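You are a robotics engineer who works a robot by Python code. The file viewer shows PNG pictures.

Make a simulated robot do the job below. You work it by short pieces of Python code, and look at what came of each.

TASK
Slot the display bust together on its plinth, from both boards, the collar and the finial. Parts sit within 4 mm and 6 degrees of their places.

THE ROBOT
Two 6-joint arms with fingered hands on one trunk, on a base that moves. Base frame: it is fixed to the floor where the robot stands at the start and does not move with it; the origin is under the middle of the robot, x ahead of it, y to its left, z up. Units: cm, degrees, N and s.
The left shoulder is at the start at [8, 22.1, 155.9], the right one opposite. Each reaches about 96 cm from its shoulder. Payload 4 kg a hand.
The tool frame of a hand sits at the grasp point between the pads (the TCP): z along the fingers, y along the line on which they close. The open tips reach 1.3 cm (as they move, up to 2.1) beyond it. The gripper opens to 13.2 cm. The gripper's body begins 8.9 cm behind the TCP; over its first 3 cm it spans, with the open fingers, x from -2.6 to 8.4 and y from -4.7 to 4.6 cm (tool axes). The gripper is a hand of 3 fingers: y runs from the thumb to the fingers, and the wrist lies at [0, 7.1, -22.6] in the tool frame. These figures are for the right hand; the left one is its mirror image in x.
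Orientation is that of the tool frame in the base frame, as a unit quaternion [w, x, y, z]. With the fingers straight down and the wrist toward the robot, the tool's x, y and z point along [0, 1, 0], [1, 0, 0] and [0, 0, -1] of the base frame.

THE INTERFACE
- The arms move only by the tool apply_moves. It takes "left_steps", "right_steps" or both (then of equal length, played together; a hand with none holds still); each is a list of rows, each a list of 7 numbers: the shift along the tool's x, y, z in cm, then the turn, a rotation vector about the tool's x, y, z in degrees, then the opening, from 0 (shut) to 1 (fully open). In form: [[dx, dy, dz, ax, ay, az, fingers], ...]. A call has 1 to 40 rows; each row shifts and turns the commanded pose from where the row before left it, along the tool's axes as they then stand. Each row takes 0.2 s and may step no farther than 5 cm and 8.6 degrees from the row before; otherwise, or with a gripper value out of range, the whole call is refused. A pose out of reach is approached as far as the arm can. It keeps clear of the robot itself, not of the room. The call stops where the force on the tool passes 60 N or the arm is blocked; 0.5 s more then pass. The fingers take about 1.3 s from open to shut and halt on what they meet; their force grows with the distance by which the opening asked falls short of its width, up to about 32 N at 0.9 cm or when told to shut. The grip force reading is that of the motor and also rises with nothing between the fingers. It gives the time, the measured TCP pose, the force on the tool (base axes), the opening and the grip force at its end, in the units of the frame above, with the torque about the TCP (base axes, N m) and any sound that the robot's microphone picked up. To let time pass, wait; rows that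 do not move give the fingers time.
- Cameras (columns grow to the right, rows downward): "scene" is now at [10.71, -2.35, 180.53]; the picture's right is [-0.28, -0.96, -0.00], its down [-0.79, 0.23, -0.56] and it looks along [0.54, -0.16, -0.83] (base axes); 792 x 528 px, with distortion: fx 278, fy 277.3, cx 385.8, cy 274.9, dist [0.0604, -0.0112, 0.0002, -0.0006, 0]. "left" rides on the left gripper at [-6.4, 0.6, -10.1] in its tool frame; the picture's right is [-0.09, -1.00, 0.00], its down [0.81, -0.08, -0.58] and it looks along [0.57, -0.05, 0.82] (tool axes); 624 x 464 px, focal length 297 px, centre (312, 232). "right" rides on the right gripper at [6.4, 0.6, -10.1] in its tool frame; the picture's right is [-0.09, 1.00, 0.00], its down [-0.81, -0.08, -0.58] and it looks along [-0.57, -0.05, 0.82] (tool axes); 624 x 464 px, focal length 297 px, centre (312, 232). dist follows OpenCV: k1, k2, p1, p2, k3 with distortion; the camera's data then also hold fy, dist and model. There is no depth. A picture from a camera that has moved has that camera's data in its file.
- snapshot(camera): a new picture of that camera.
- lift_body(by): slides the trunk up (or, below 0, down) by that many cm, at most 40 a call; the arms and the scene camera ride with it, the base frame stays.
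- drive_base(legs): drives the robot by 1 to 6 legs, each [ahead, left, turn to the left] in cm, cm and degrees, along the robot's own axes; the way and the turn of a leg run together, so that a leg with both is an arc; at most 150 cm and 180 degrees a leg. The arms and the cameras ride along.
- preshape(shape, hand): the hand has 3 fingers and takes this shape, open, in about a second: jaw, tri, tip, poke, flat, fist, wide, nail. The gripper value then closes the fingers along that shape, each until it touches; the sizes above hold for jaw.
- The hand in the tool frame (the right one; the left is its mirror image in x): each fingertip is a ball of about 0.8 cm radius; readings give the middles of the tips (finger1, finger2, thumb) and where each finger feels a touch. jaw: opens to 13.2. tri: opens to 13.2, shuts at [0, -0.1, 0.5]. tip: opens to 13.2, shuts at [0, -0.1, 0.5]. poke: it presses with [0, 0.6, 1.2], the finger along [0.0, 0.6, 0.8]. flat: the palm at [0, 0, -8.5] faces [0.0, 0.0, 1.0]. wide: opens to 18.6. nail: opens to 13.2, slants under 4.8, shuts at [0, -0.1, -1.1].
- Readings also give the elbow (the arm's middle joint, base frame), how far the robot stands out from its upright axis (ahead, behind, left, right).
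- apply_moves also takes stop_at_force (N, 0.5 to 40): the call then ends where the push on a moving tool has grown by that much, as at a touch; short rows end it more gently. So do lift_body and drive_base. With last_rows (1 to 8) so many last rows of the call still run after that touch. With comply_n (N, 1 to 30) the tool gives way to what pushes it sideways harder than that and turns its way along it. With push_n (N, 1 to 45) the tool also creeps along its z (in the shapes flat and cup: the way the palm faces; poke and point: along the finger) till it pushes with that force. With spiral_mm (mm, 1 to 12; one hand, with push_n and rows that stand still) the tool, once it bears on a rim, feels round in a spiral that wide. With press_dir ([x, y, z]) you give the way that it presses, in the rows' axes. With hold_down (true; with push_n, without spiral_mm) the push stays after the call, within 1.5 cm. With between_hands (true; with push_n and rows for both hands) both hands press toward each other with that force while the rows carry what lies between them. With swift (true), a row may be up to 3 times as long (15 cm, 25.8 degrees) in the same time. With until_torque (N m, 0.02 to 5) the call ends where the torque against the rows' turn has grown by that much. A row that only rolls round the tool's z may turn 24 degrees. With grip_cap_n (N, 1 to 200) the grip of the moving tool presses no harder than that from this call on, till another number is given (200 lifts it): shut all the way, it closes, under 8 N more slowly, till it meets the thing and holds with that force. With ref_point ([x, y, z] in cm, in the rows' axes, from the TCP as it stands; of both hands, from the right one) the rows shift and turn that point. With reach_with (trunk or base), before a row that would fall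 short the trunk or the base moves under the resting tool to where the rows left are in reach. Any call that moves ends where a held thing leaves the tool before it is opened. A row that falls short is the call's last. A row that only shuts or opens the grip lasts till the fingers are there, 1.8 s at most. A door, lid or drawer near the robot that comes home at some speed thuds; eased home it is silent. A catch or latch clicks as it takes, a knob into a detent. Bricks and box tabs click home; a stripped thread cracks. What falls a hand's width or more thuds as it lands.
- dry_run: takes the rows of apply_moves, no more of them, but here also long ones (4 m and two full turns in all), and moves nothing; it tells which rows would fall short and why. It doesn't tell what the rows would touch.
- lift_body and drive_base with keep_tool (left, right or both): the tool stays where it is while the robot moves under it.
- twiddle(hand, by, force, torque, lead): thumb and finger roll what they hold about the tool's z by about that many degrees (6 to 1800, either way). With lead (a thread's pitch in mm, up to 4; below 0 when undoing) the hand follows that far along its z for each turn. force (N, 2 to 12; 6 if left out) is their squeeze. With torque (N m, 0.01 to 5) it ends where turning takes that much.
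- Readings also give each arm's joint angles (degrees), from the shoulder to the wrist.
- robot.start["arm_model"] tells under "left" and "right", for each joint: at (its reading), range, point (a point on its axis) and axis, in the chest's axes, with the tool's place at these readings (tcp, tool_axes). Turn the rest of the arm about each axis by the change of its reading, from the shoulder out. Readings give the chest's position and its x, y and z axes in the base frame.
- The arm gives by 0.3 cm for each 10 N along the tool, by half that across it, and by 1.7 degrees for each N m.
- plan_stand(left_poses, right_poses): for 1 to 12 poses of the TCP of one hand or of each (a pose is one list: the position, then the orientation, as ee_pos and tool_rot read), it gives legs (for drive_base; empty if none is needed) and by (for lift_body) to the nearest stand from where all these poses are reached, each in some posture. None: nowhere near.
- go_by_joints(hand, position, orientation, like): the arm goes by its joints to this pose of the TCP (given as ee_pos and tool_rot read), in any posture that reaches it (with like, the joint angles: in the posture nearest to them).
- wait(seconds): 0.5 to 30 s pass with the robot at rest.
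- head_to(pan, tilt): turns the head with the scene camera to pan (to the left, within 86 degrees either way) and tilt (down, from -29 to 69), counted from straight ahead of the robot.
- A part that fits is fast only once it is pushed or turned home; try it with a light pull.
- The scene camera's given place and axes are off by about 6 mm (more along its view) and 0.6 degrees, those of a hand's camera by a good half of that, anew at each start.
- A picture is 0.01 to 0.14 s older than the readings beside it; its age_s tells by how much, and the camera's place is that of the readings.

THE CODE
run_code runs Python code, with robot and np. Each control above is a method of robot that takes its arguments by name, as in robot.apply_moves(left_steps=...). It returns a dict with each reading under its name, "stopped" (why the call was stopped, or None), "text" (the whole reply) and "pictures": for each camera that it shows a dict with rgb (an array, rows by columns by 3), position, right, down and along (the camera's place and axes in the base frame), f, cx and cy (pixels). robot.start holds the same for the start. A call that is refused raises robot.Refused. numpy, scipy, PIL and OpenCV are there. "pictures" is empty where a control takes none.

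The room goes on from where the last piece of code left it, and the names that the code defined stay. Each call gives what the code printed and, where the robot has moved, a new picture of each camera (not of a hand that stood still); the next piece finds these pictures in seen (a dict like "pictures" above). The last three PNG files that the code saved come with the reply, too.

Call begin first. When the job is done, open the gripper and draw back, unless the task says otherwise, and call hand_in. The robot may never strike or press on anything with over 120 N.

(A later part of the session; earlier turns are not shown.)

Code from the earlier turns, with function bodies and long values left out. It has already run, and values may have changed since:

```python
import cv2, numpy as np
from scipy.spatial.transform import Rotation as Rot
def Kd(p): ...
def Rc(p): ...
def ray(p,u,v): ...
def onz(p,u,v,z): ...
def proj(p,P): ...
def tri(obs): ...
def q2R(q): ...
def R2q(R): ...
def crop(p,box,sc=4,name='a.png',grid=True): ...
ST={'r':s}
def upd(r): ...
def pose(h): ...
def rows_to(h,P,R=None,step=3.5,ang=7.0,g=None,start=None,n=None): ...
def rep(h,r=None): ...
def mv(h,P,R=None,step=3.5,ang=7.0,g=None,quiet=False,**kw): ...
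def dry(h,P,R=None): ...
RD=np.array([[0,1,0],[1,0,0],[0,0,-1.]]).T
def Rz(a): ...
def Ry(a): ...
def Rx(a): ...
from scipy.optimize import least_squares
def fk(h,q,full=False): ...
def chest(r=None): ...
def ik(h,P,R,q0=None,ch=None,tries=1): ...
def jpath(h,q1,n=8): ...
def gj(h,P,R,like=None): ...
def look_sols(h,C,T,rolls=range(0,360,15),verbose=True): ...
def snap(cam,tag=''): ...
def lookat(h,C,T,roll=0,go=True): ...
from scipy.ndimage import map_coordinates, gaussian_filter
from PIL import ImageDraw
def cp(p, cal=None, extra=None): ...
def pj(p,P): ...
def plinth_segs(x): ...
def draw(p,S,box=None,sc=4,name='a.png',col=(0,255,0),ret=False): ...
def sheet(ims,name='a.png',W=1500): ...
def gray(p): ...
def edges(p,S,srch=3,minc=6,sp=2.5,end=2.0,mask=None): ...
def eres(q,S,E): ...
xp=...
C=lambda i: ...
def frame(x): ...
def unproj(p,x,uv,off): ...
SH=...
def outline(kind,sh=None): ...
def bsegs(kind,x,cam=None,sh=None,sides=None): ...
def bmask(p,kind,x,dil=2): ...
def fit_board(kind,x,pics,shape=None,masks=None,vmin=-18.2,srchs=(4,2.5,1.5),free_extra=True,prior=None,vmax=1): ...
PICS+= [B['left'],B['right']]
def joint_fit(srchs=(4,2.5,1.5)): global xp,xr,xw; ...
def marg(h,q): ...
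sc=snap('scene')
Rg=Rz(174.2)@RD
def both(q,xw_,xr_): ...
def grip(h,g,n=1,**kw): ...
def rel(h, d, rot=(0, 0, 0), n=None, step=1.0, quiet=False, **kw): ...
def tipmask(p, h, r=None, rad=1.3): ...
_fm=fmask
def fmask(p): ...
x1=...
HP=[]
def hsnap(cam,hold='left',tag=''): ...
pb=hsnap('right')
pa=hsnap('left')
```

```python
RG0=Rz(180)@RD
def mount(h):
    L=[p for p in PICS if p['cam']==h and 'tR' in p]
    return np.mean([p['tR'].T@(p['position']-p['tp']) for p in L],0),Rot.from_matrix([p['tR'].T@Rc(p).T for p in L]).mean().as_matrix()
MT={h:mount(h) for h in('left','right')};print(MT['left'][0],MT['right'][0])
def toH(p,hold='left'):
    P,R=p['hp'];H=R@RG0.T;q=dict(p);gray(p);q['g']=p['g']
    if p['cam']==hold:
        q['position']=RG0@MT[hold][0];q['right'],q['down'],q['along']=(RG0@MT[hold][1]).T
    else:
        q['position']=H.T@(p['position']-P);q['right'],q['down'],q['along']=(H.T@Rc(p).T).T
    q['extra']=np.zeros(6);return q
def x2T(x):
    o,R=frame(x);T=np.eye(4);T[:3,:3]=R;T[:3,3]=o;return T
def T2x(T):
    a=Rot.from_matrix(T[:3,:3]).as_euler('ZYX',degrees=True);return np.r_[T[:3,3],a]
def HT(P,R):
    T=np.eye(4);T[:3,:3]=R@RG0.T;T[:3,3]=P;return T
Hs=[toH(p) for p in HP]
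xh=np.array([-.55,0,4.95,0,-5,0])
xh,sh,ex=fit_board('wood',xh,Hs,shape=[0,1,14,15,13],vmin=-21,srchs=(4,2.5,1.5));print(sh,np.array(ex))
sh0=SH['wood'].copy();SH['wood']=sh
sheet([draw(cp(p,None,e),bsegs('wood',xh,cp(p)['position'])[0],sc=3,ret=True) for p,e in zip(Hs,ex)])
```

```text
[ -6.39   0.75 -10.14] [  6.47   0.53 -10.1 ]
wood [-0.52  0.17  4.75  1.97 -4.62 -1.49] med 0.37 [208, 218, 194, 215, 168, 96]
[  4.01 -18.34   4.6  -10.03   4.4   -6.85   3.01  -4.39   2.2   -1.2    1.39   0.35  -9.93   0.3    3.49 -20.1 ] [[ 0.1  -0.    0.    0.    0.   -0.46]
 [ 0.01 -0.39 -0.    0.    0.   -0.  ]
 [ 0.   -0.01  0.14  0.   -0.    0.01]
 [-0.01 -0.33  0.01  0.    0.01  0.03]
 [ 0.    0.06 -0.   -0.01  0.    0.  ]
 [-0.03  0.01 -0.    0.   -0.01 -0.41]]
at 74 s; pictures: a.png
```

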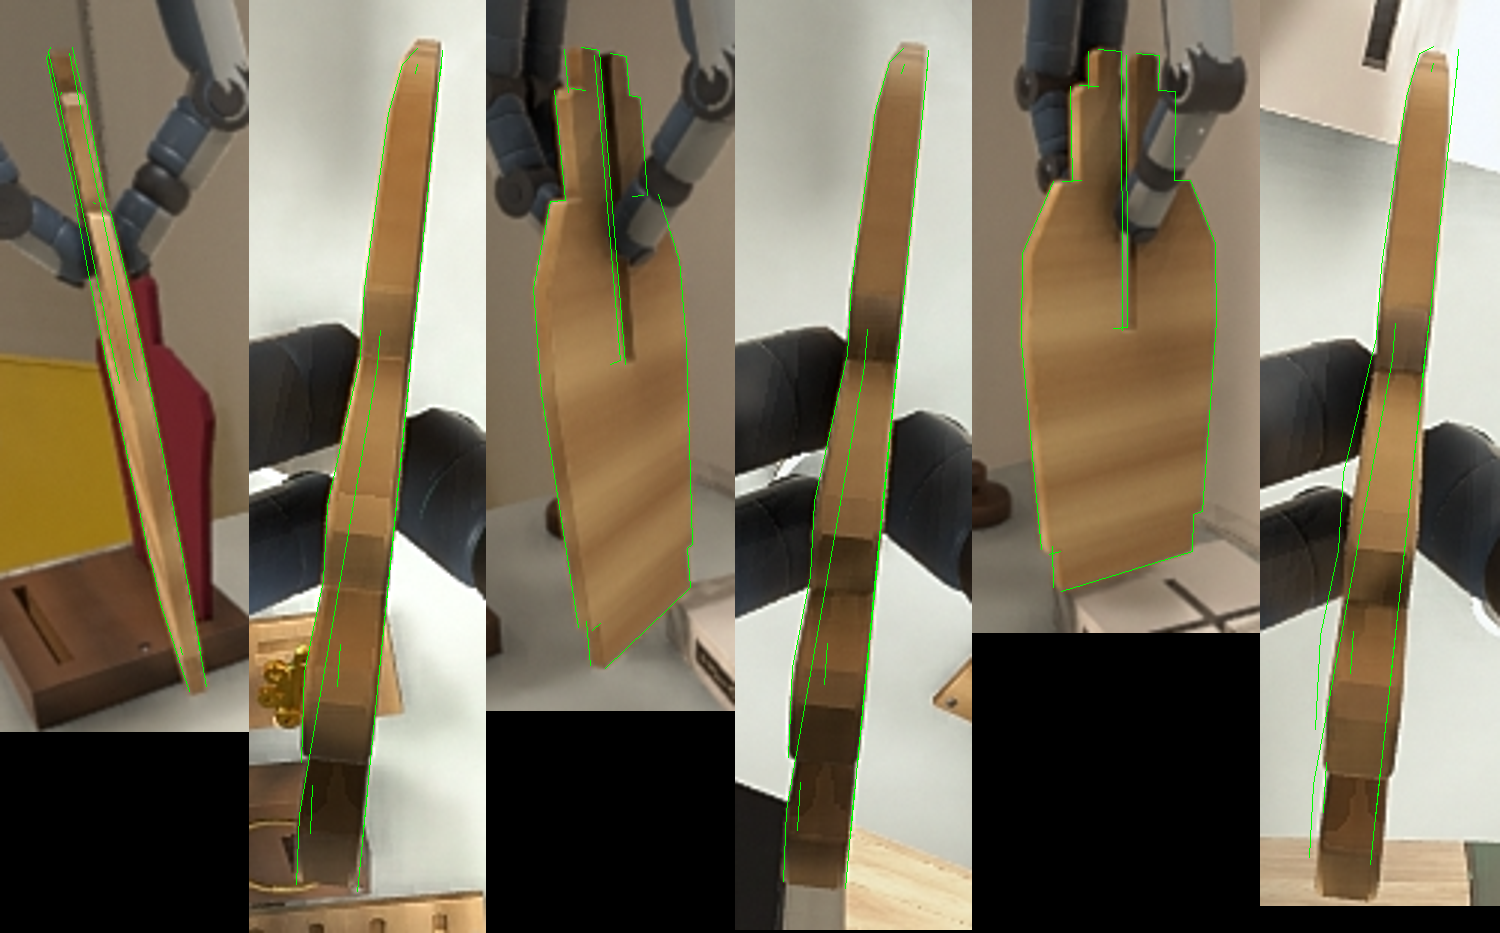

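```python
def fit_board(kind,x,pics,shape=None,vmin=-21,srchs=(4,2.5,1.5),sig=.03,prior=None,vmax=1,masks=None,verbose=True):
    x=np.array(x,float);sh=SH[kind].copy();shape=[] if shape is None else list(shape);ns=len(shape)
    exs=[np.zeros(6) for p in pics]
    for srch in srchs:
        Es=[];sds=[]
        O,_=outline(kind,sh);vm=(O[:,1]+np.roll(O,-1,0)[:,1])/2
        for k,p in enumerate(pics):
            p2=dict(p);p2['g']=gray(p);p2['extra']=p.get('extra',np.zeros(6))+exs[k]
            S,sd=bsegs(kind,x,cp(p2)['position'],sh);m=fmask(p)
            if masks and masks[k] is not None:m=m|masks[k]
            E=edges(p2,S,srch,mask=m,end=1.5,sp=2)
            E=E[(vm[E[:,0].astype(int)]>vmin)&(vm[E[:,0].astype(int)]<vmax)];Es.append(E);sds.append(sd)
        def f(y):
            s2=sh.copy();s2[shape]=y[6:6+ns];r=[]
            for k,p in enumerate(pics):
                r.append(eres(cp(p,None,p.get('extra',np.zeros(6))+y[6+ns+6*k:][:6]),bsegs(kind,y[:6],None,s2,sds[k])[0],Es[k])/.6)
            r=np.concatenate(r);r=np.sign(r)*np.sqrt(np.log1p(r*r))
            r=np.r_[r,(s2-SH[kind])/.2,y[6+ns:]/sig]
            if prior is not None:r=np.r_[r,(y[:6]-prior[0])/prior[1]]
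            return r
        o=least_squares(f,np.r_[x,sh[shape],np.concatenate(exs)],max_nfev=15)
        x=o.x[:6];sh[shape]=o.x[6:6+ns];exs=[o.x[6+ns+6*k:][:6] for k in range(len(pics))]
    if verbose:print(kind,x,'med',np.median(np.abs(o.fun)).round(2),[len(e) for e in Es])
    return x,sh,exs
def reg_plinth(p,srchs=(4,2.5,1.5),mask=None,sig=.08):
    # adjust this picture's camera so that the plinth model fits
    p.setdefault('extra',np.zeros(6));S=plinth_segs(xp);m=fmask(p)
    if mask is not None:m=m|mask
    for srch in srchs:
        E=edges(p,S,srch,mask=m,sp=2)
        def f(e):
            r=eres(cp(p,None,e),S,E)/.6;return np.r_[np.sign(r)*np.sqrt(np.log1p(r*r)),e/sig]
        o=least_squares(f,p['extra'],max_nfev=15);p['extra']=o.x
    print('reg',p['cam'],len(E),o.x,np.median(np.abs(o.fun)).round(2))
xh2,_,_=fit_board('wood',xh,Hs[4:],prior=(xh,np.array([.2,.2,.2,1,2,2])))
def hand_for(xb,xh):
    T=x2T(xb)@np.linalg.inv(x2T(xh));return T[:3,3],T[:3,:3]@RG0
YW=-18.33-90
xt=np.array([xp[0],xp[1],xp[2]+20.1+1.5,YW,0,0])
P,R=hand_for(xt,xh2);print(P,R,ik('left',P,R))
mv('left',P+[0,0,1],R,step=1.5,ang=3)
lookat('right',[65,-36,99],[85.7,-29,86])
mv('left',P,R,step=1.5,ang=3)
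```

```text
wood [-0.38  0.04  4.92  2.96 -4.48 -1.45] med 0.42 [169, 221]
[ 85.73 -29.12  97.38] [[-0.93  0.36  0.05]
 [ 0.36  0.93  0.07]
 [-0.02  0.08 -1.  ]] (array([ -2.57,  36.35,   0.  ,  52.52,  34.06, -98.99,  73.13]), np.float64(2.0886925019063475e-12))
left t 75.5 pos [ 85.81 -29.09  98.46] F [-0.2, -0.7, 0.3] M [0.0, 0.01, 0.04] w 0.16 gf 24.3 stop: None
tcp [ 75.07 -32.62  93.05] z [0.94 0.32 0.08] [-34.   9.   0.  42. 145. -45. -70.] 0.0 tips [ 77.88 -39.55  93.78] [ 73.2  -25.37  92.4 ]
right t 77.3 pos [ 74.98 -32.56  93.05] F [-0.4, -0.5, -1.0] M [-0.01, 0.0, -0.01] w 13.19 gf 0.1 stop: None
left t 78.0 pos [ 85.76 -29.2   97.39] F [-0.3, -0.7, -1.1] M [-0.04, 0.03, -0.03] w 0.16 gf 24.3 stop: None
at 78 s; pictures: scene, right, left
```

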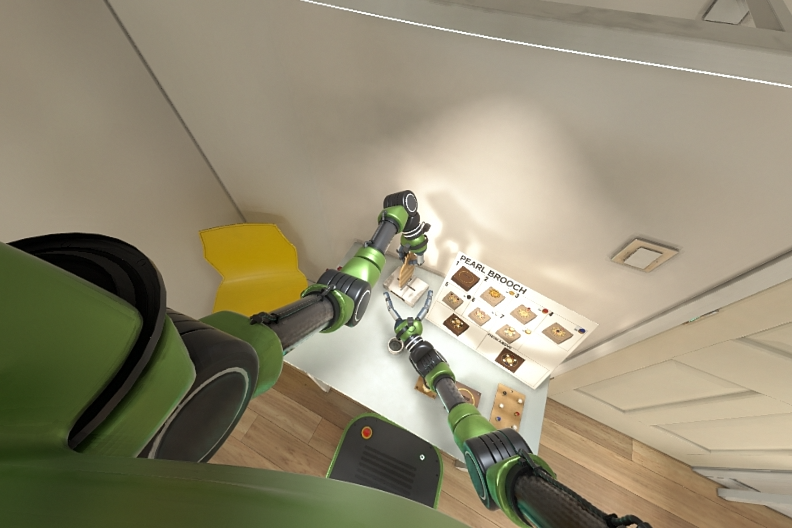

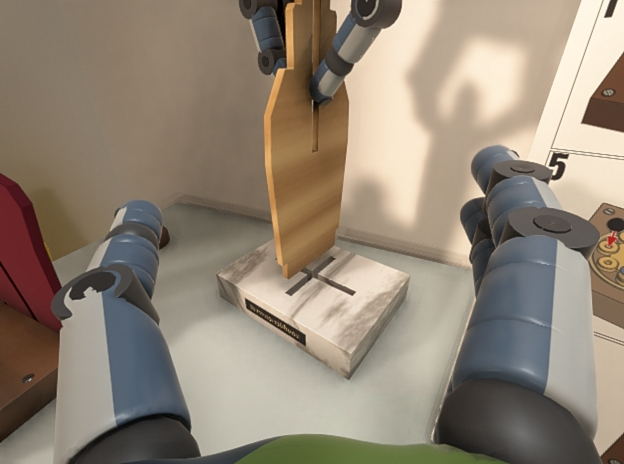

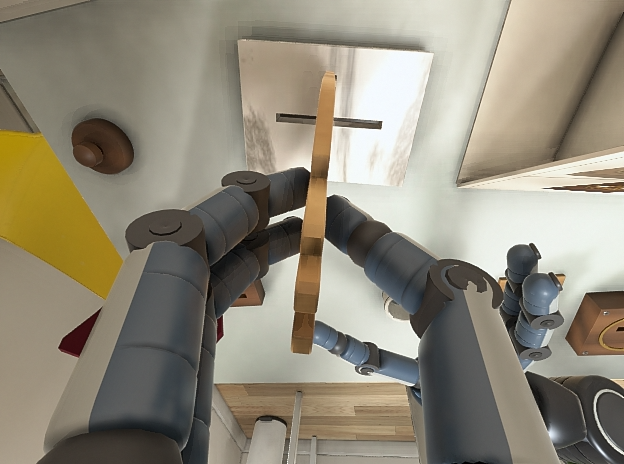

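```python
def measure(kind,xh_,hold='left',extra_masks=None,shape=None,show=True,vmin=-21,sigp=(.3,.3,.3,2,2,2)):
    oth='right' if hold=='left' else 'left'
    pa=hsnap(hold,hold);pb=hsnap(oth,hold)
    x0=T2x(HT(*pose(hold))@x2T(xh_))
    for k,p in enumerate((pa,pb)):
        m=bmask(p,kind,x0,4)
        if extra_masks: m=m|extra_masks(p)
        reg_plinth(p,mask=m)
    x,sh,ex=fit_board(kind,x0,[pa,pb],prior=(x0,np.array(sigp)),sig=.01,shape=shape,vmin=vmin)
    if shape: print(sh);SH[kind]=sh
    o,R=frame(x);Rp=Rz(xp[3]);tab=SH[kind][14];vt=SH[kind][15]
    pts=[Rp.T@(o+R@np.array([0,u,vt])-xp[:3]) for u in(-tab,0,tab)]
    print('tab ends/mid in plinth frame',*pts,'top',Rp.T@(o-xp[:3]))
    if show:
        sheet([draw(cp(p),np.concatenate([bsegs(kind,x,cp(p)['position'])[0],plinth_segs(xp)[:12]]),sc=4,ret=True) for p in(pa,pb)])
    return x,T2x(np.linalg.inv(HT(*pose(hold)))@x2T(x))
xb,xh3=measure('wood',xh2,shape=[0,1,14,15]);print(xh3)
crop(HP[-1],(255,225,365,315),10,'b.png')
```

```text
reg left 327 [-0.01 -0.1  -0.    0.09  0.04 -0.08] 0.48
reg right 245 [ 0.01 -0.06  0.1   0.04  0.01 -0.03] 0.27
wood [  85.54  -29.28  102.43 -108.11    0.25   -0.91] med 0.51 [235, 281]
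[  4.04 -18.11   4.6  -10.03   4.4   -6.85   3.01  -4.39   2.2   -1.2    1.39   0.35  -9.93   0.3    3.46 -19.78]
tab ends/mid in plinth frame [-3.84 -0.12  2.  ] [-0.37 -0.11  1.94] [ 3.09 -0.1   1.89] top [-0.06 -0.2  21.72]
[-0.28 -0.07  5.04  3.17 -4.56 -2.36]
at 78 s; pictures: a.png, b.png
```

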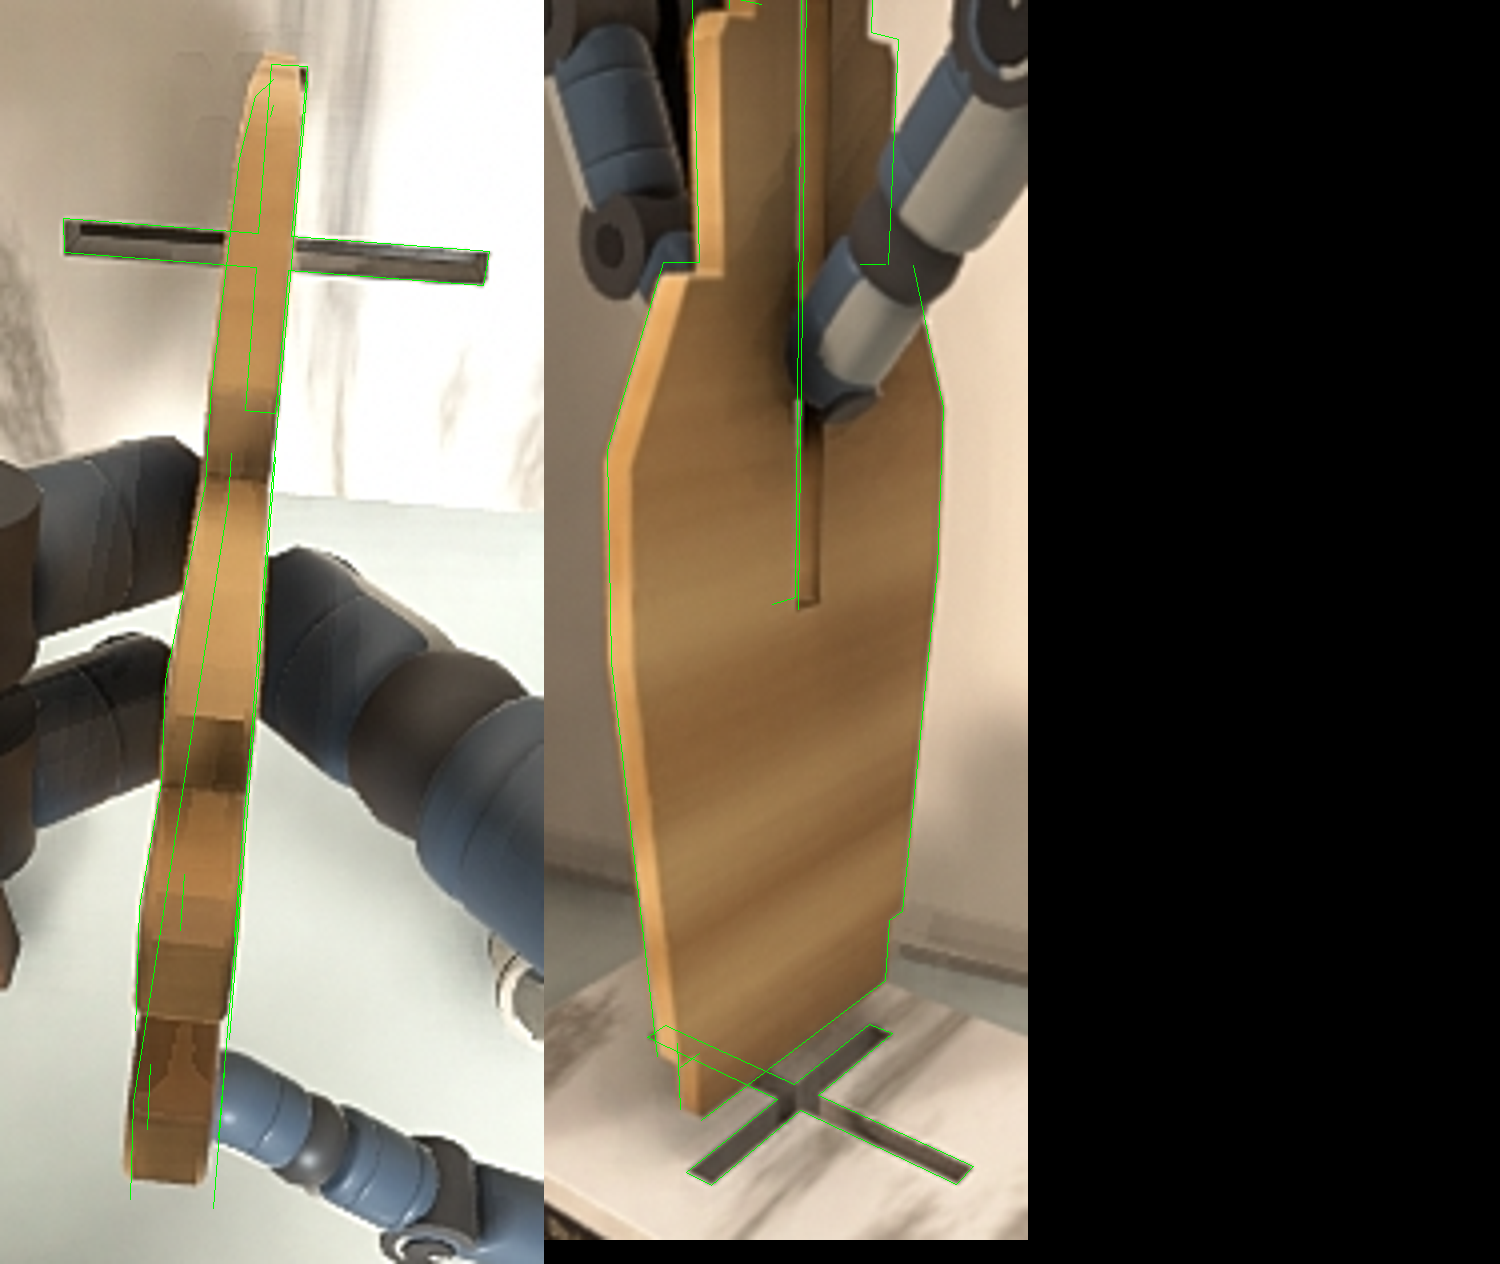

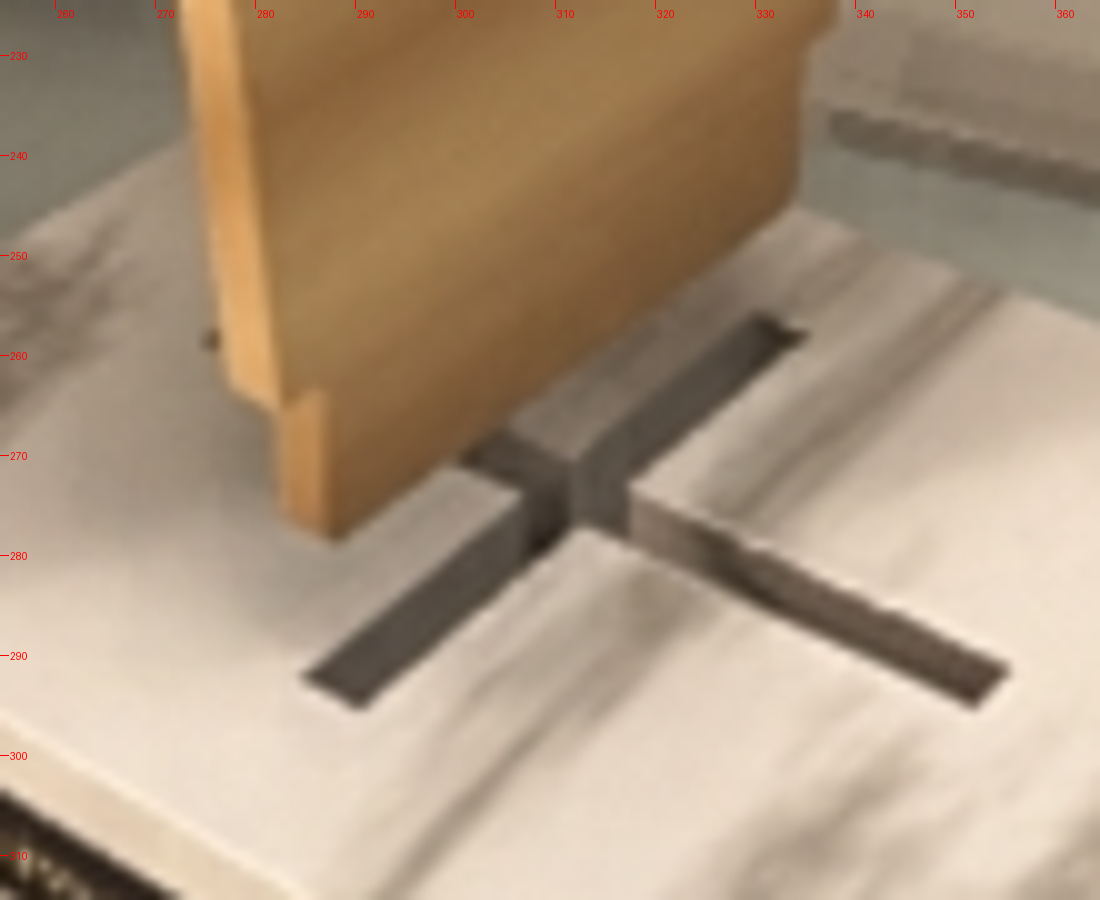

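```python
SH['wood'][[0,1,14,15]]=[4.02,-18.3,3.48,-20.05];SH['wood'][13]=.3;SH['red'][13]=.3
def allsegs(kind,x,sh=None):
    O,th=outline(kind,sh);o_,R=frame(x);n=len(O)
    F=np.c_[np.full(n,th),O]@R.T+o_;K=np.c_[np.full(n,-th),O]@R.T+o_
    return np.concatenate([np.stack([F,np.roll(F,-1,0)],1),np.stack([K,np.roll(K,-1,0)],1),np.stack([F,K],1)])
def occluded(kind,x,cam,X):
    O,th=outline(kind);o_,R=frame(x);res=.02
    g=np.zeros((1100,900),np.uint8);cv2.fillPoly(g,[np.round((O+[9,21])/res).astype(np.int32)],1);g=cv2.erode(g,np.ones((3,3),np.uint8))
    c=R.T@(cam-o_);Y=(X-o_)@R;d=c-Y;t2=th-.005
    with np.errstate(divide='ignore',invalid='ignore'):
        ta=(-t2-Y[:,0])/d[:,0];tb=(t2-Y[:,0])/d[:,0]
    lo=np.clip(np.minimum(ta,tb),0,1);hi=np.clip(np.maximum(ta,tb),0,1)
    ts=lo[:,None]+(hi-lo)[:,None]*np.linspace(0,1,80)**1.5
    Z=Y[:,None,1:]+ts[...,None]*d[:,None,1:];I=np.round((Z+[9,21])/res).astype(int)
    ok=(I[...,0]>=0)&(I[...,0]<900)&(I[...,1]>=0)&(I[...,1]<1100)
    hit=g[np.clip(I[...,1],0,1099),np.clip(I[...,0],0,899)]*ok
    return hit.any(1)&(hi>lo)
def vis_pieces(kind,x,q,sh=None,others=(),sp=2.,end=1.5):
    S=allsegs(kind,x,sh);uv=pj(q,S.reshape(-1,3)).reshape(-1,2,2);L=np.linalg.norm(uv[:,1]-uv[:,0],axis=1)
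    idx=[];X=[]
    for i in range(len(S)):
        if L[i]<2*end+.3 or L[i]>2000: continue
        for t in np.linspace(end/L[i],1-end/L[i],max(2,int((L[i]-2*end)/sp))): idx.append(i);X.append(S[i,0]+(S[i,1]-S[i,0])*t)
    idx=np.array(idx);X=np.array(X);v=~occluded(kind,x,q['position'],X)
    for k2,x2 in others: v&=~occluded(k2,x2,q['position'],X)
    d=(uv[:,1]-uv[:,0])/(L[:,None]+1e-9)
    return idx[v],X[v],d[idx[v]]
def edges2(p,q,idx,X,d,srch,mask,minc=6):
    g=gray(p);c=pj(q,X);H_,W_=mask.shape
    ok=(c[:,0]>5)&(c[:,0]<W_-5)&(c[:,1]>5)&(c[:,1]<H_-5);idx,c,d=idx[ok],c[ok],d[ok]
    ok=mask[c[:,1].astype(int),c[:,0].astype(int)]==0;idx,c,d=idx[ok],c[ok],d[ok]
    n=np.c_[-d[:,1],d[:,0]];ts=np.arange(-srch-1,srch+1.01,.25);pts=c[:,None]+ts[None,:,None]*n[:,None]
    pr=np.array([map_coordinates(g[k],[pts[...,1],pts[...,0]],order=1) for k in range(3)])
    G=np.linalg.norm(pr[...,4:]-pr[...,:-4],axis=0)/1.732;tt=ts[2:-2];out=[]
    for j,gr in enumerate(G):
        pk=[k for k in range(2,len(gr)-2) if gr[k]>=gr[k-1] and gr[k]>gr[k+1] and gr[k]>minc]
        if not pk: continue
        k=max(pk,key=lambda k:np.sqrt(gr[k])*np.exp(-.5*(tt[k]/(srch*.7))**2))
        w=np.maximum(gr[k-2:k+3]-gr[k]*.6,0);out.append((idx[j],*(c[j]+n[j]*(w*tt[k-2:k+3]).sum()/w.sum())))
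    return np.array(out).reshape(-1,3)
def fit_board(kind,x,pics,shape=None,vmin=-21,srchs=(4,2.5,1.5,1.5),sig=.03,prior=None,others=(),verbose=True):
    x=np.array(x,float);sh=SH[kind].copy();shape=[] if shape is None else list(shape);ns=len(shape)
    exs=[np.zeros(6) for p in pics]
    for srch in srchs:
        Es=[];o_,R=frame(x)
        for k,p in enumerate(pics):
            q=cp(p,None,p.get('extra',np.zeros(6))+exs[k]);idx,X,d=vis_pieces(kind,x,q,sh,others)
            v=(X-o_)@R[:,2]>vmin;Es.append(edges2(p,q,idx[v],X[v],d[v],srch,fmask(p)))
        def f(y):
            s2=sh.copy();s2[shape]=y[6:6+ns];S=allsegs(kind,y[:6],s2)
            r=np.concatenate([eres(cp(p,None,p.get('extra',np.zeros(6))+y[6+ns+6*k:][:6]),S,Es[k])/.6 for k,p in enumerate(pics)])
            r=np.r_[np.sign(r)*np.sqrt(np.log1p(r*r)),(s2-SH[kind])/.2,y[6+ns:]/sig]
            if prior is not None:r=np.r_[r,(y[:6]-prior[0])/prior[1]]
            return r
        o=least_squares(f,np.r_[x,sh[shape],np.concatenate(exs)],max_nfev=15)
        x=o.x[:6];sh[shape]=o.x[6:6+ns];exs=[o.x[6+ns+6*k:][:6] for k in range(len(pics))]
    if verbose:print(kind,x,'med',np.median(np.abs(o.fun)).round(2),[len(e) for e in Es],'cost',round(o.cost))
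    return x,sh,exs
def draw2(p,items,sc=4,extra=None,box=None,segs=None):
    q=cp(p,None,extra);pts=[pj(q,vis_pieces(k,x,q,others=[it for it in items if it[0]!=k],sp=1.5,end=.3)[1]) for k,x in items]
    uv=np.concatenate(pts);H_,W_=p['rgb'].shape[:2]
    if box is None: box=(int(max(0,uv[:,0].min()-25)),int(max(0,uv[:,1].min()-20)),int(min(W_,uv[:,0].max()+25)),int(min(H_,uv[:,1].max()+20)))
    im=draw(q,np.zeros((0,2,3)) if segs is None else segs,box,sc,col=(0,150,255),ret=True);d=ImageDraw.Draw(im)
    for u,v in (uv-box[:2]+.5)*sc: d.rectangle([u-.5,v-.5,u+.5,v+.5],fill=(0,255,0))
    return im
def report(kind,x):
    o,R=frame(x);Rp=Rz(xp[3]);tab=SH[kind][14];vt=SH[kind][15]
    print('tab ends/mid in plinth frame',*[Rp.T@(o+R@np.array([0,u,vt])-xp[:3]) for u in(-tab,0,tab)],'top',Rp.T@(o-xp[:3]))
pa,pb=HP[-2:]
for x0 in (T2x(HT(*pose('left'))@x2T(xh2)),xb):
    x,sh,ex=fit_board('wood',x0,[pa,pb],prior=(x0,np.array([.3,.3,.3,2,2,2])),sig=.02);report('wood',x);print(np.array(ex))
x,sh,ex=fit_board('wood',x,[pa,pb],sig=.02,shape=range(16));print(sh,np.array(ex));SH['wood']=sh;report('wood',x)
sheet([draw2(p,[('wood',x)],extra=p['extra']+e) for p,e in zip((pa,pb),ex)])
```

```text
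wood [  85.52  -29.22  102.27 -109.55    1.13    0.48] med 0.36 [224, 396] cost 101
tab ends/mid in plinth frame [-3.41  0.31  1.49] [0.07 0.24 1.52] [3.55 0.16 1.54] top [-0.1  -0.16 21.56]
[[-0.   -0.01 -0.03  0.    0.   -0.  ]
 [-0.01  0.03 -0.01 -0.01  0.   -0.  ]]
wood [  85.49  -29.21  102.26 -109.57    1.13    0.6 ] med 0.36 [217, 399] cost 96
tab ends/mid in plinth frame [-3.39  0.31  1.47] [0.09 0.24 1.5 ] [3.57 0.16 1.54] top [-0.13 -0.15 21.55]
[[-0.   -0.01 -0.03  0.    0.   -0.  ]
 [-0.01  0.03 -0.01 -0.01 -0.   -0.  ]]
wood [  85.58  -29.25  102.31 -109.59    1.11    0.16] med 0.32 [214, 261] cost 63
[  3.98 -18.27   4.6   -9.89   4.42  -6.87   2.96  -4.3    1.98  -1.     1.4    0.32  -9.91   0.29   3.49 -19.92] [[ 0. -0. -0.  0.  0. -0.]
 [-0.  0.  0.  0. -0.  0.]]
tab ends/mid in plinth frame [-3.46  0.3   1.67] [0.03 0.22 1.68] [3.52 0.15 1.69] top [-0.04 -0.16 21.6 ]
at 78 s; pictures: a.png
```

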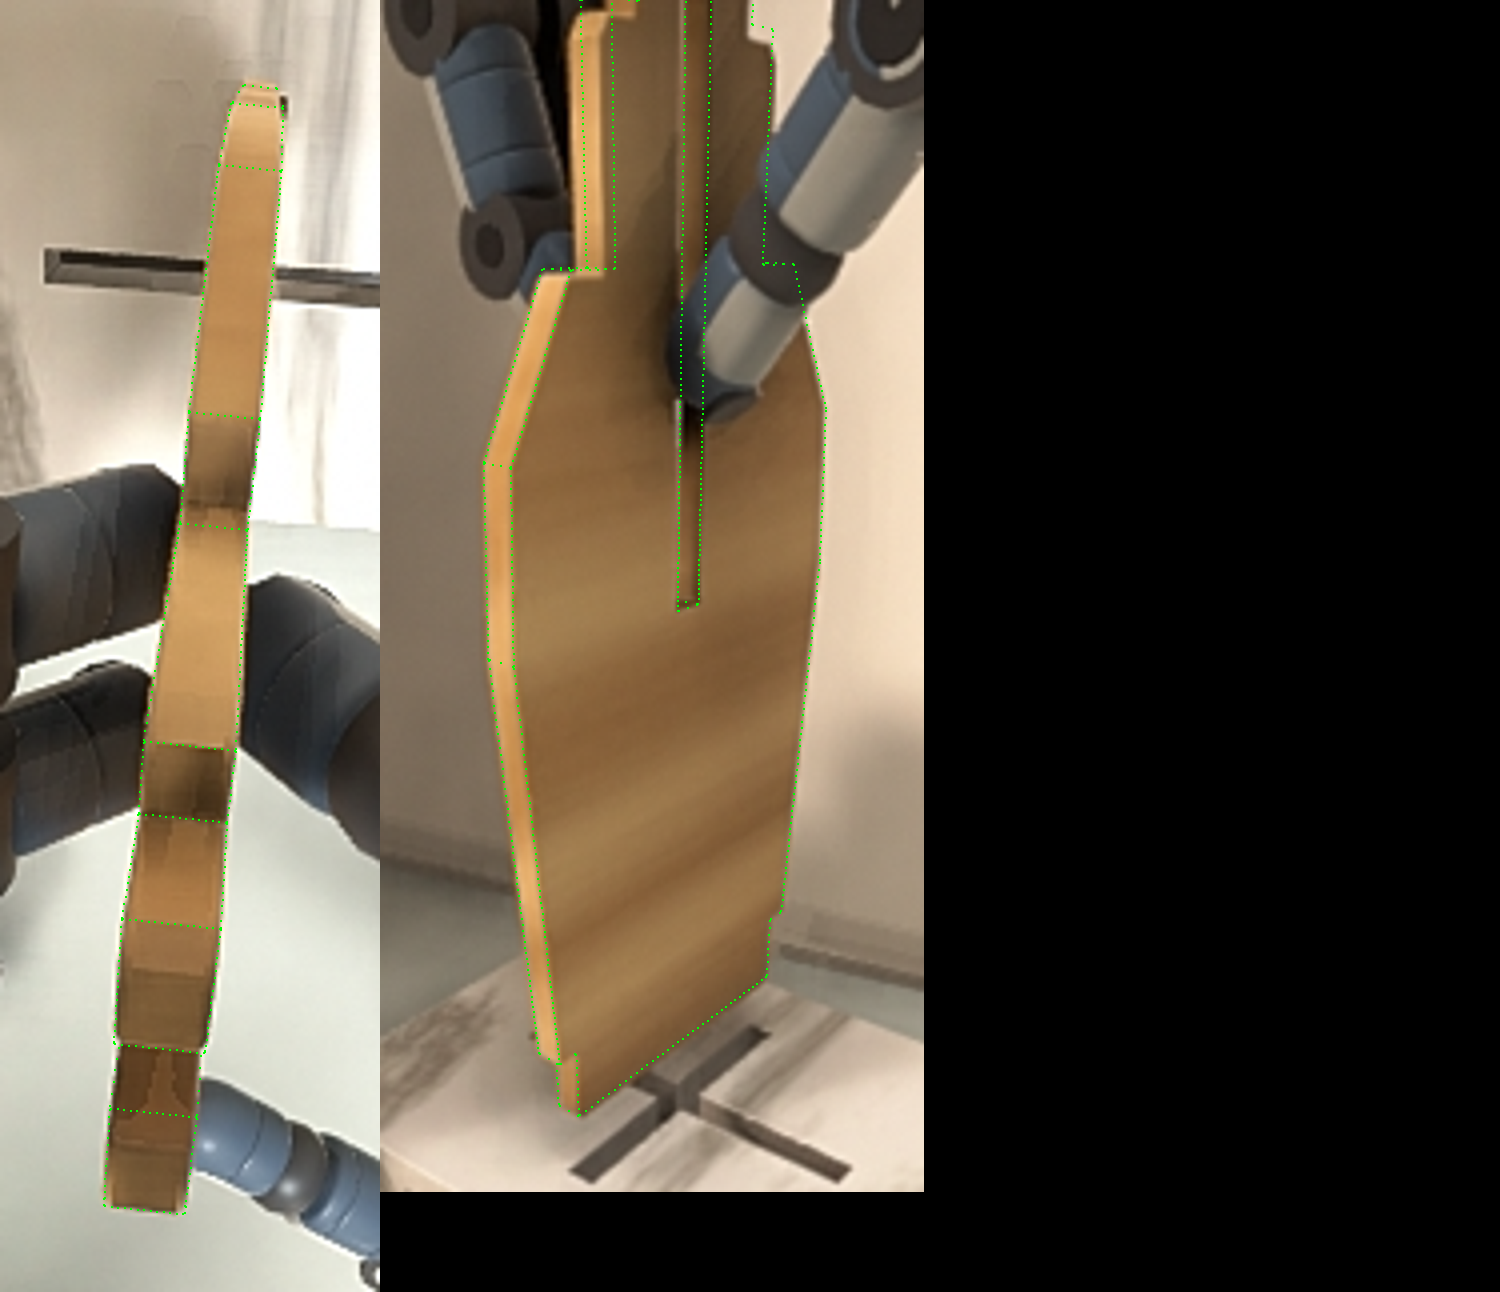

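```python
SH['wood'][[7,8,9,10,11,13]]=[-4.38,2.2,-1.2,1.39,.35,.3];SH['wood'][[1,15]]=[-18.33,-20.0]
def measure(kind,xh_,hold='left',others=(),shape=None,show=True,vmin=-21,sigp=(.3,.3,.3,2,2,2),sc=4,reg=True,srchs=(4,2.5,1.5,1.5)):
    oth='right' if hold=='left' else 'left'
    pa=hsnap(hold,hold);pb=hsnap(oth,hold)
    x0=T2x(HT(*pose(hold))@x2T(xh_))
    for k,p in enumerate((pa,pb)):
        m=bmask(p,kind,x0,4)
        for k2,x2 in others: m=m|bmask(p,k2,x2,3)
        if reg: reg_plinth(p,mask=m)
    x,sh,ex=fit_board(kind,x0,[pa,pb],prior=(x0,np.array(sigp)),sig=.02,shape=shape,vmin=vmin,others=others,srchs=srchs)
    if shape: print(sh);SH[kind]=sh
    report(kind,x)
    if show: sheet([draw2(p,[(kind,x)]+list(others),extra=p['extra']+e,sc=sc) for p,e in zip((pa,pb),ex)])
    return x,T2x(np.linalg.inv(HT(*pose(hold)))@x2T(x))
x,sh,ex=fit_board('wood',x,[pa,pb],sig=.02);report('wood',x)
xh=T2x(np.linalg.inv(HT(*pose('left')))@x2T(x));print(xh)
P,R=hand_for([xp[0],xp[1],xp[2]+20+.6,YW,0,0],xh)
mv('left',P,R,step=.4,ang=.5)
upd(robot.wait(seconds=.6))
xb,xh=measure('wood',xh);print(xh)
crop(HP[-1],(255,225,365,315),10,'b.png')
```

```text
wood [  85.55  -29.24  102.3  -109.5     1.08    0.23] med 0.38 [227, 395] cost 101
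tab ends/mid in plinth frame [-3.47  0.28  1.57] [0.02 0.21 1.59] [3.51 0.14 1.6 ] top [-0.07 -0.16 21.58]
[-0.3  -0.08  4.9   1.75 -3.77 -1.1 ]
left t 79.2 pos [ 85.91 -28.95  96.42] F [0.6, -0.4, -0.6] M [0.0, 0.02, 0.0] w 0.16 gf 24.0 stop: None
reg left 335 [ 0.08 -0.1   0.01  0.08  0.11 -0.08] 0.43
reg right 225 [ 0.01 -0.06  0.09  0.04  0.01 -0.04] 0.25
wood [  85.78  -29.02  101.24 -108.73    0.01   -0.23] med 0.34 [219, 419] cost 86
tab ends/mid in plinth frame [-3.49  0.15  0.54] [-0.    0.13  0.53] [3.49 0.1  0.51] top [ 0.08  0.12 20.53]
[-0.19 -0.03  4.82  1.69 -3.59 -1.09]
at 80 s; pictures: scene, left, a.png, b.png
```

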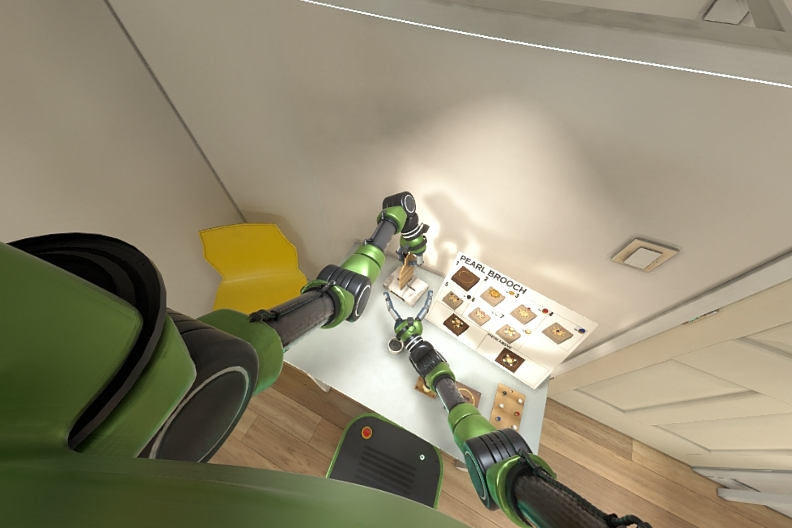

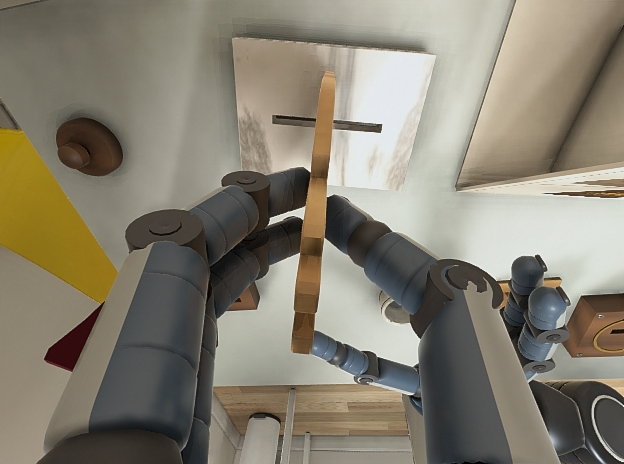

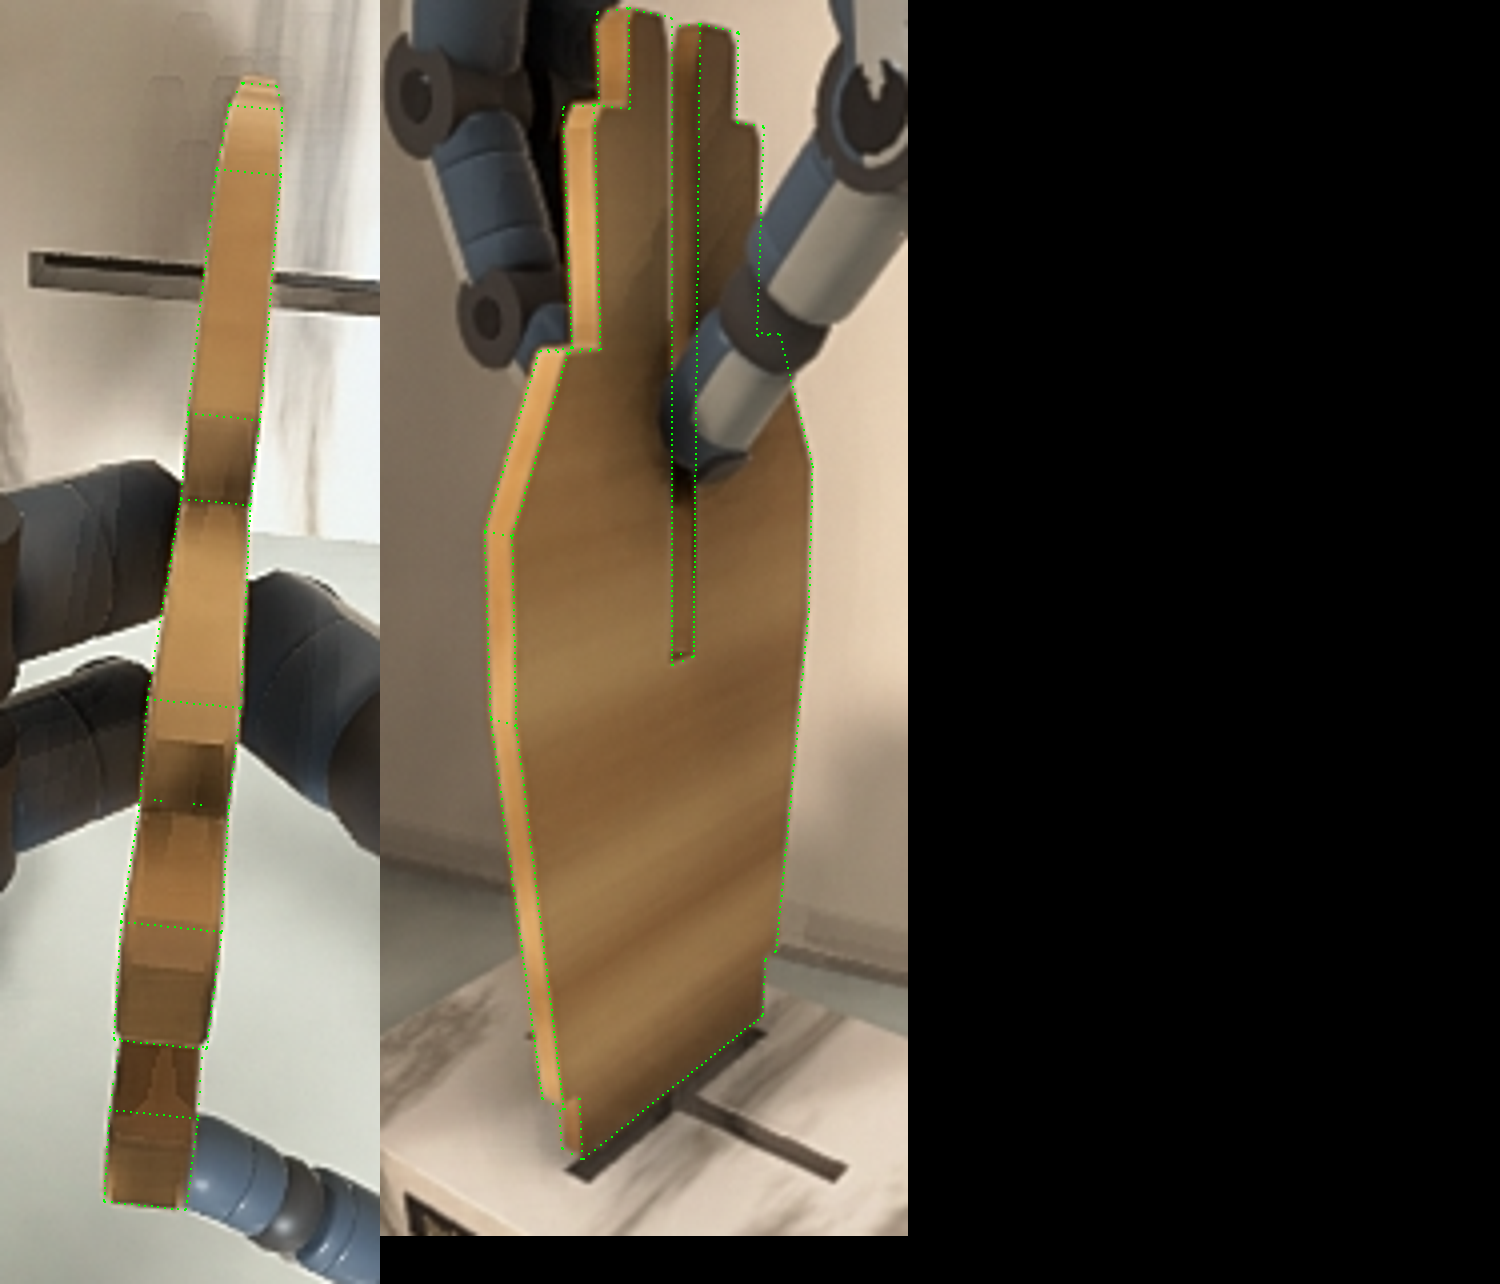

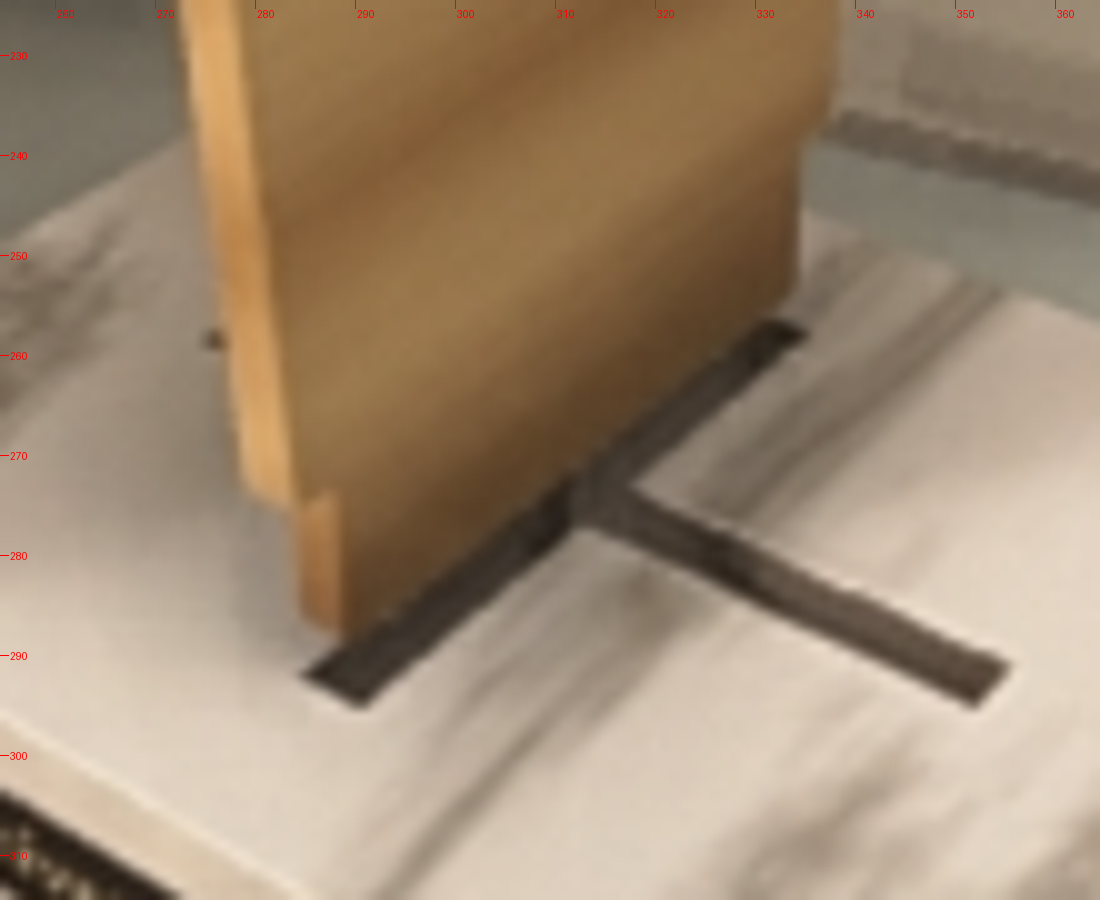

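```python
Rp=Rz(xp[3])
rel('left',Rp@[0,-.12,-.2],rot=(0,0,.4),n=2)
r=rel('left',[0,0,-1.0],step=.1,stop_at_force=3)
r=upd(robot.wait(seconds=.6));print(r['left_mean force'])
xb,xh=measure('wood',xh,show=False,vmin=-19.3);print(xh)
crop(HP[-1],(255,225,365,315),10,'b.png')
```

```text
left t 80.5 pos [ 85.87 -29.04  96.16] F [0.6, -0.1, 0.1] M [0.0, 0.0, -0.02] w 0.16 gf 23.9 stop: None
left t 83.0 pos [ 85.79 -29.11  95.13] F [-0.9, 0.2, -1.4] M [-0.01, 0.03, -0.01] w 0.16 gf 24.3 stop: None
[0.0, -0.2, -0.66]
reg left 344 [ 0.08 -0.1  -0.01  0.08  0.15 -0.14] 0.57
reg right 202 [ 0.01 -0.06  0.09  0.03  0.01 -0.05] 0.27
wood [  85.64  -29.12  100.06 -108.26   -0.13    0.22] med 0.35 [221, 359] cost 79
tab ends/mid in plinth frame [-3.44 -0.07 -0.66] [ 0.06 -0.07 -0.65] [ 3.55 -0.07 -0.64] top [-0.02 -0.02 19.35]
[-0.22 -0.07  4.94  1.57 -3.38 -0.58]
at 84 s; pictures: scene, left, b.png
```

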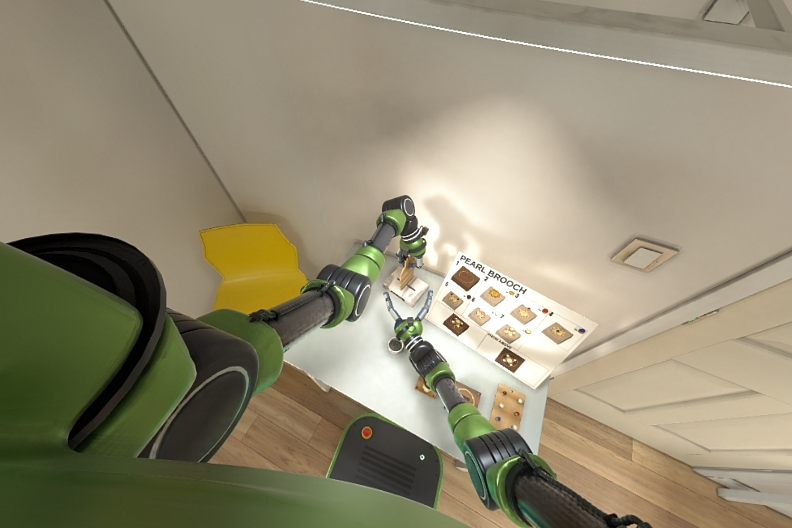

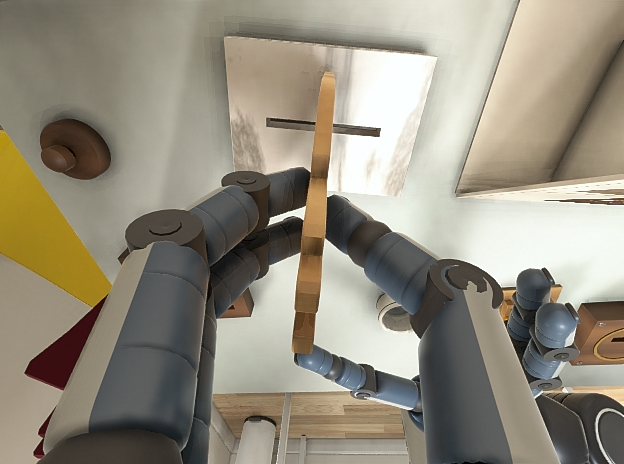

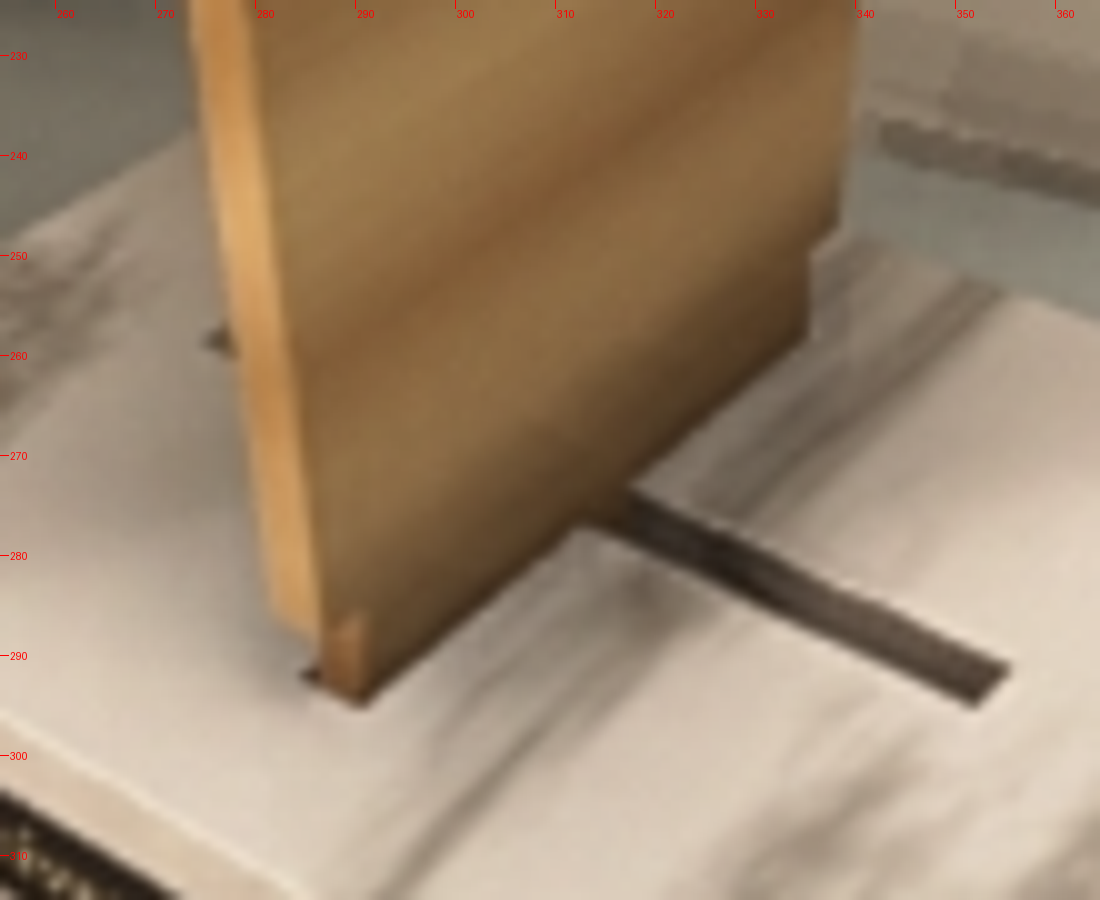

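```python
rel('left',Rp@[-.03,.04,0],n=1)
r=rel('left',[0,0,-1.5],step=.1,stop_at_force=5)
r=upd(robot.wait(seconds=.6));print(r['left_mean force'],r['left_moment'])
xb,xh=measure('wood',xh,show=False,vmin=-18.3);print(xh)
crop(HP[-1],(255,225,365,315),10,'b.png')
```

```text
left t 84.0 pos [ 85.78 -29.11  95.1 ] F [-0.2, -0.6, -1.0] M [0.0, 0.03, 0.05] w 0.16 gf 23.8 stop: None
left t 87.1 pos [ 85.93 -29.2   94.22] F [-0.7, 0.5, 0.7] M [0.01, 0.02, 0.02] w 0.16 gf 24.6 stop: stopped in row 13 (left hand): the force on the tool changed by as much as was asked; the commanded pose now lies on the row's line, as far along as the tool got
[-0.55, 0.5, 1.07] [0.02, 0.04, -0.02]
reg left 337 [ 0.08 -0.22 -0.07  0.11  0.1  -0.03] 0.47
reg right 199 [ 0.01 -0.06  0.09  0.03  0.01 -0.05] 0.28
wood [  85.78  -29.25   99.13 -108.17    0.08   -0.32] med 0.35 [215, 346] cost 82
tab ends/mid in plinth frame [-3.45 -0.08 -1.56] [ 0.04 -0.07 -1.58] [ 3.54 -0.06 -1.6 ] top [ 0.15 -0.1  18.42]
[-0.2  -0.03  4.91  1.66 -3.16 -1.12]
at 88 s; pictures: scene, left, b.png
```

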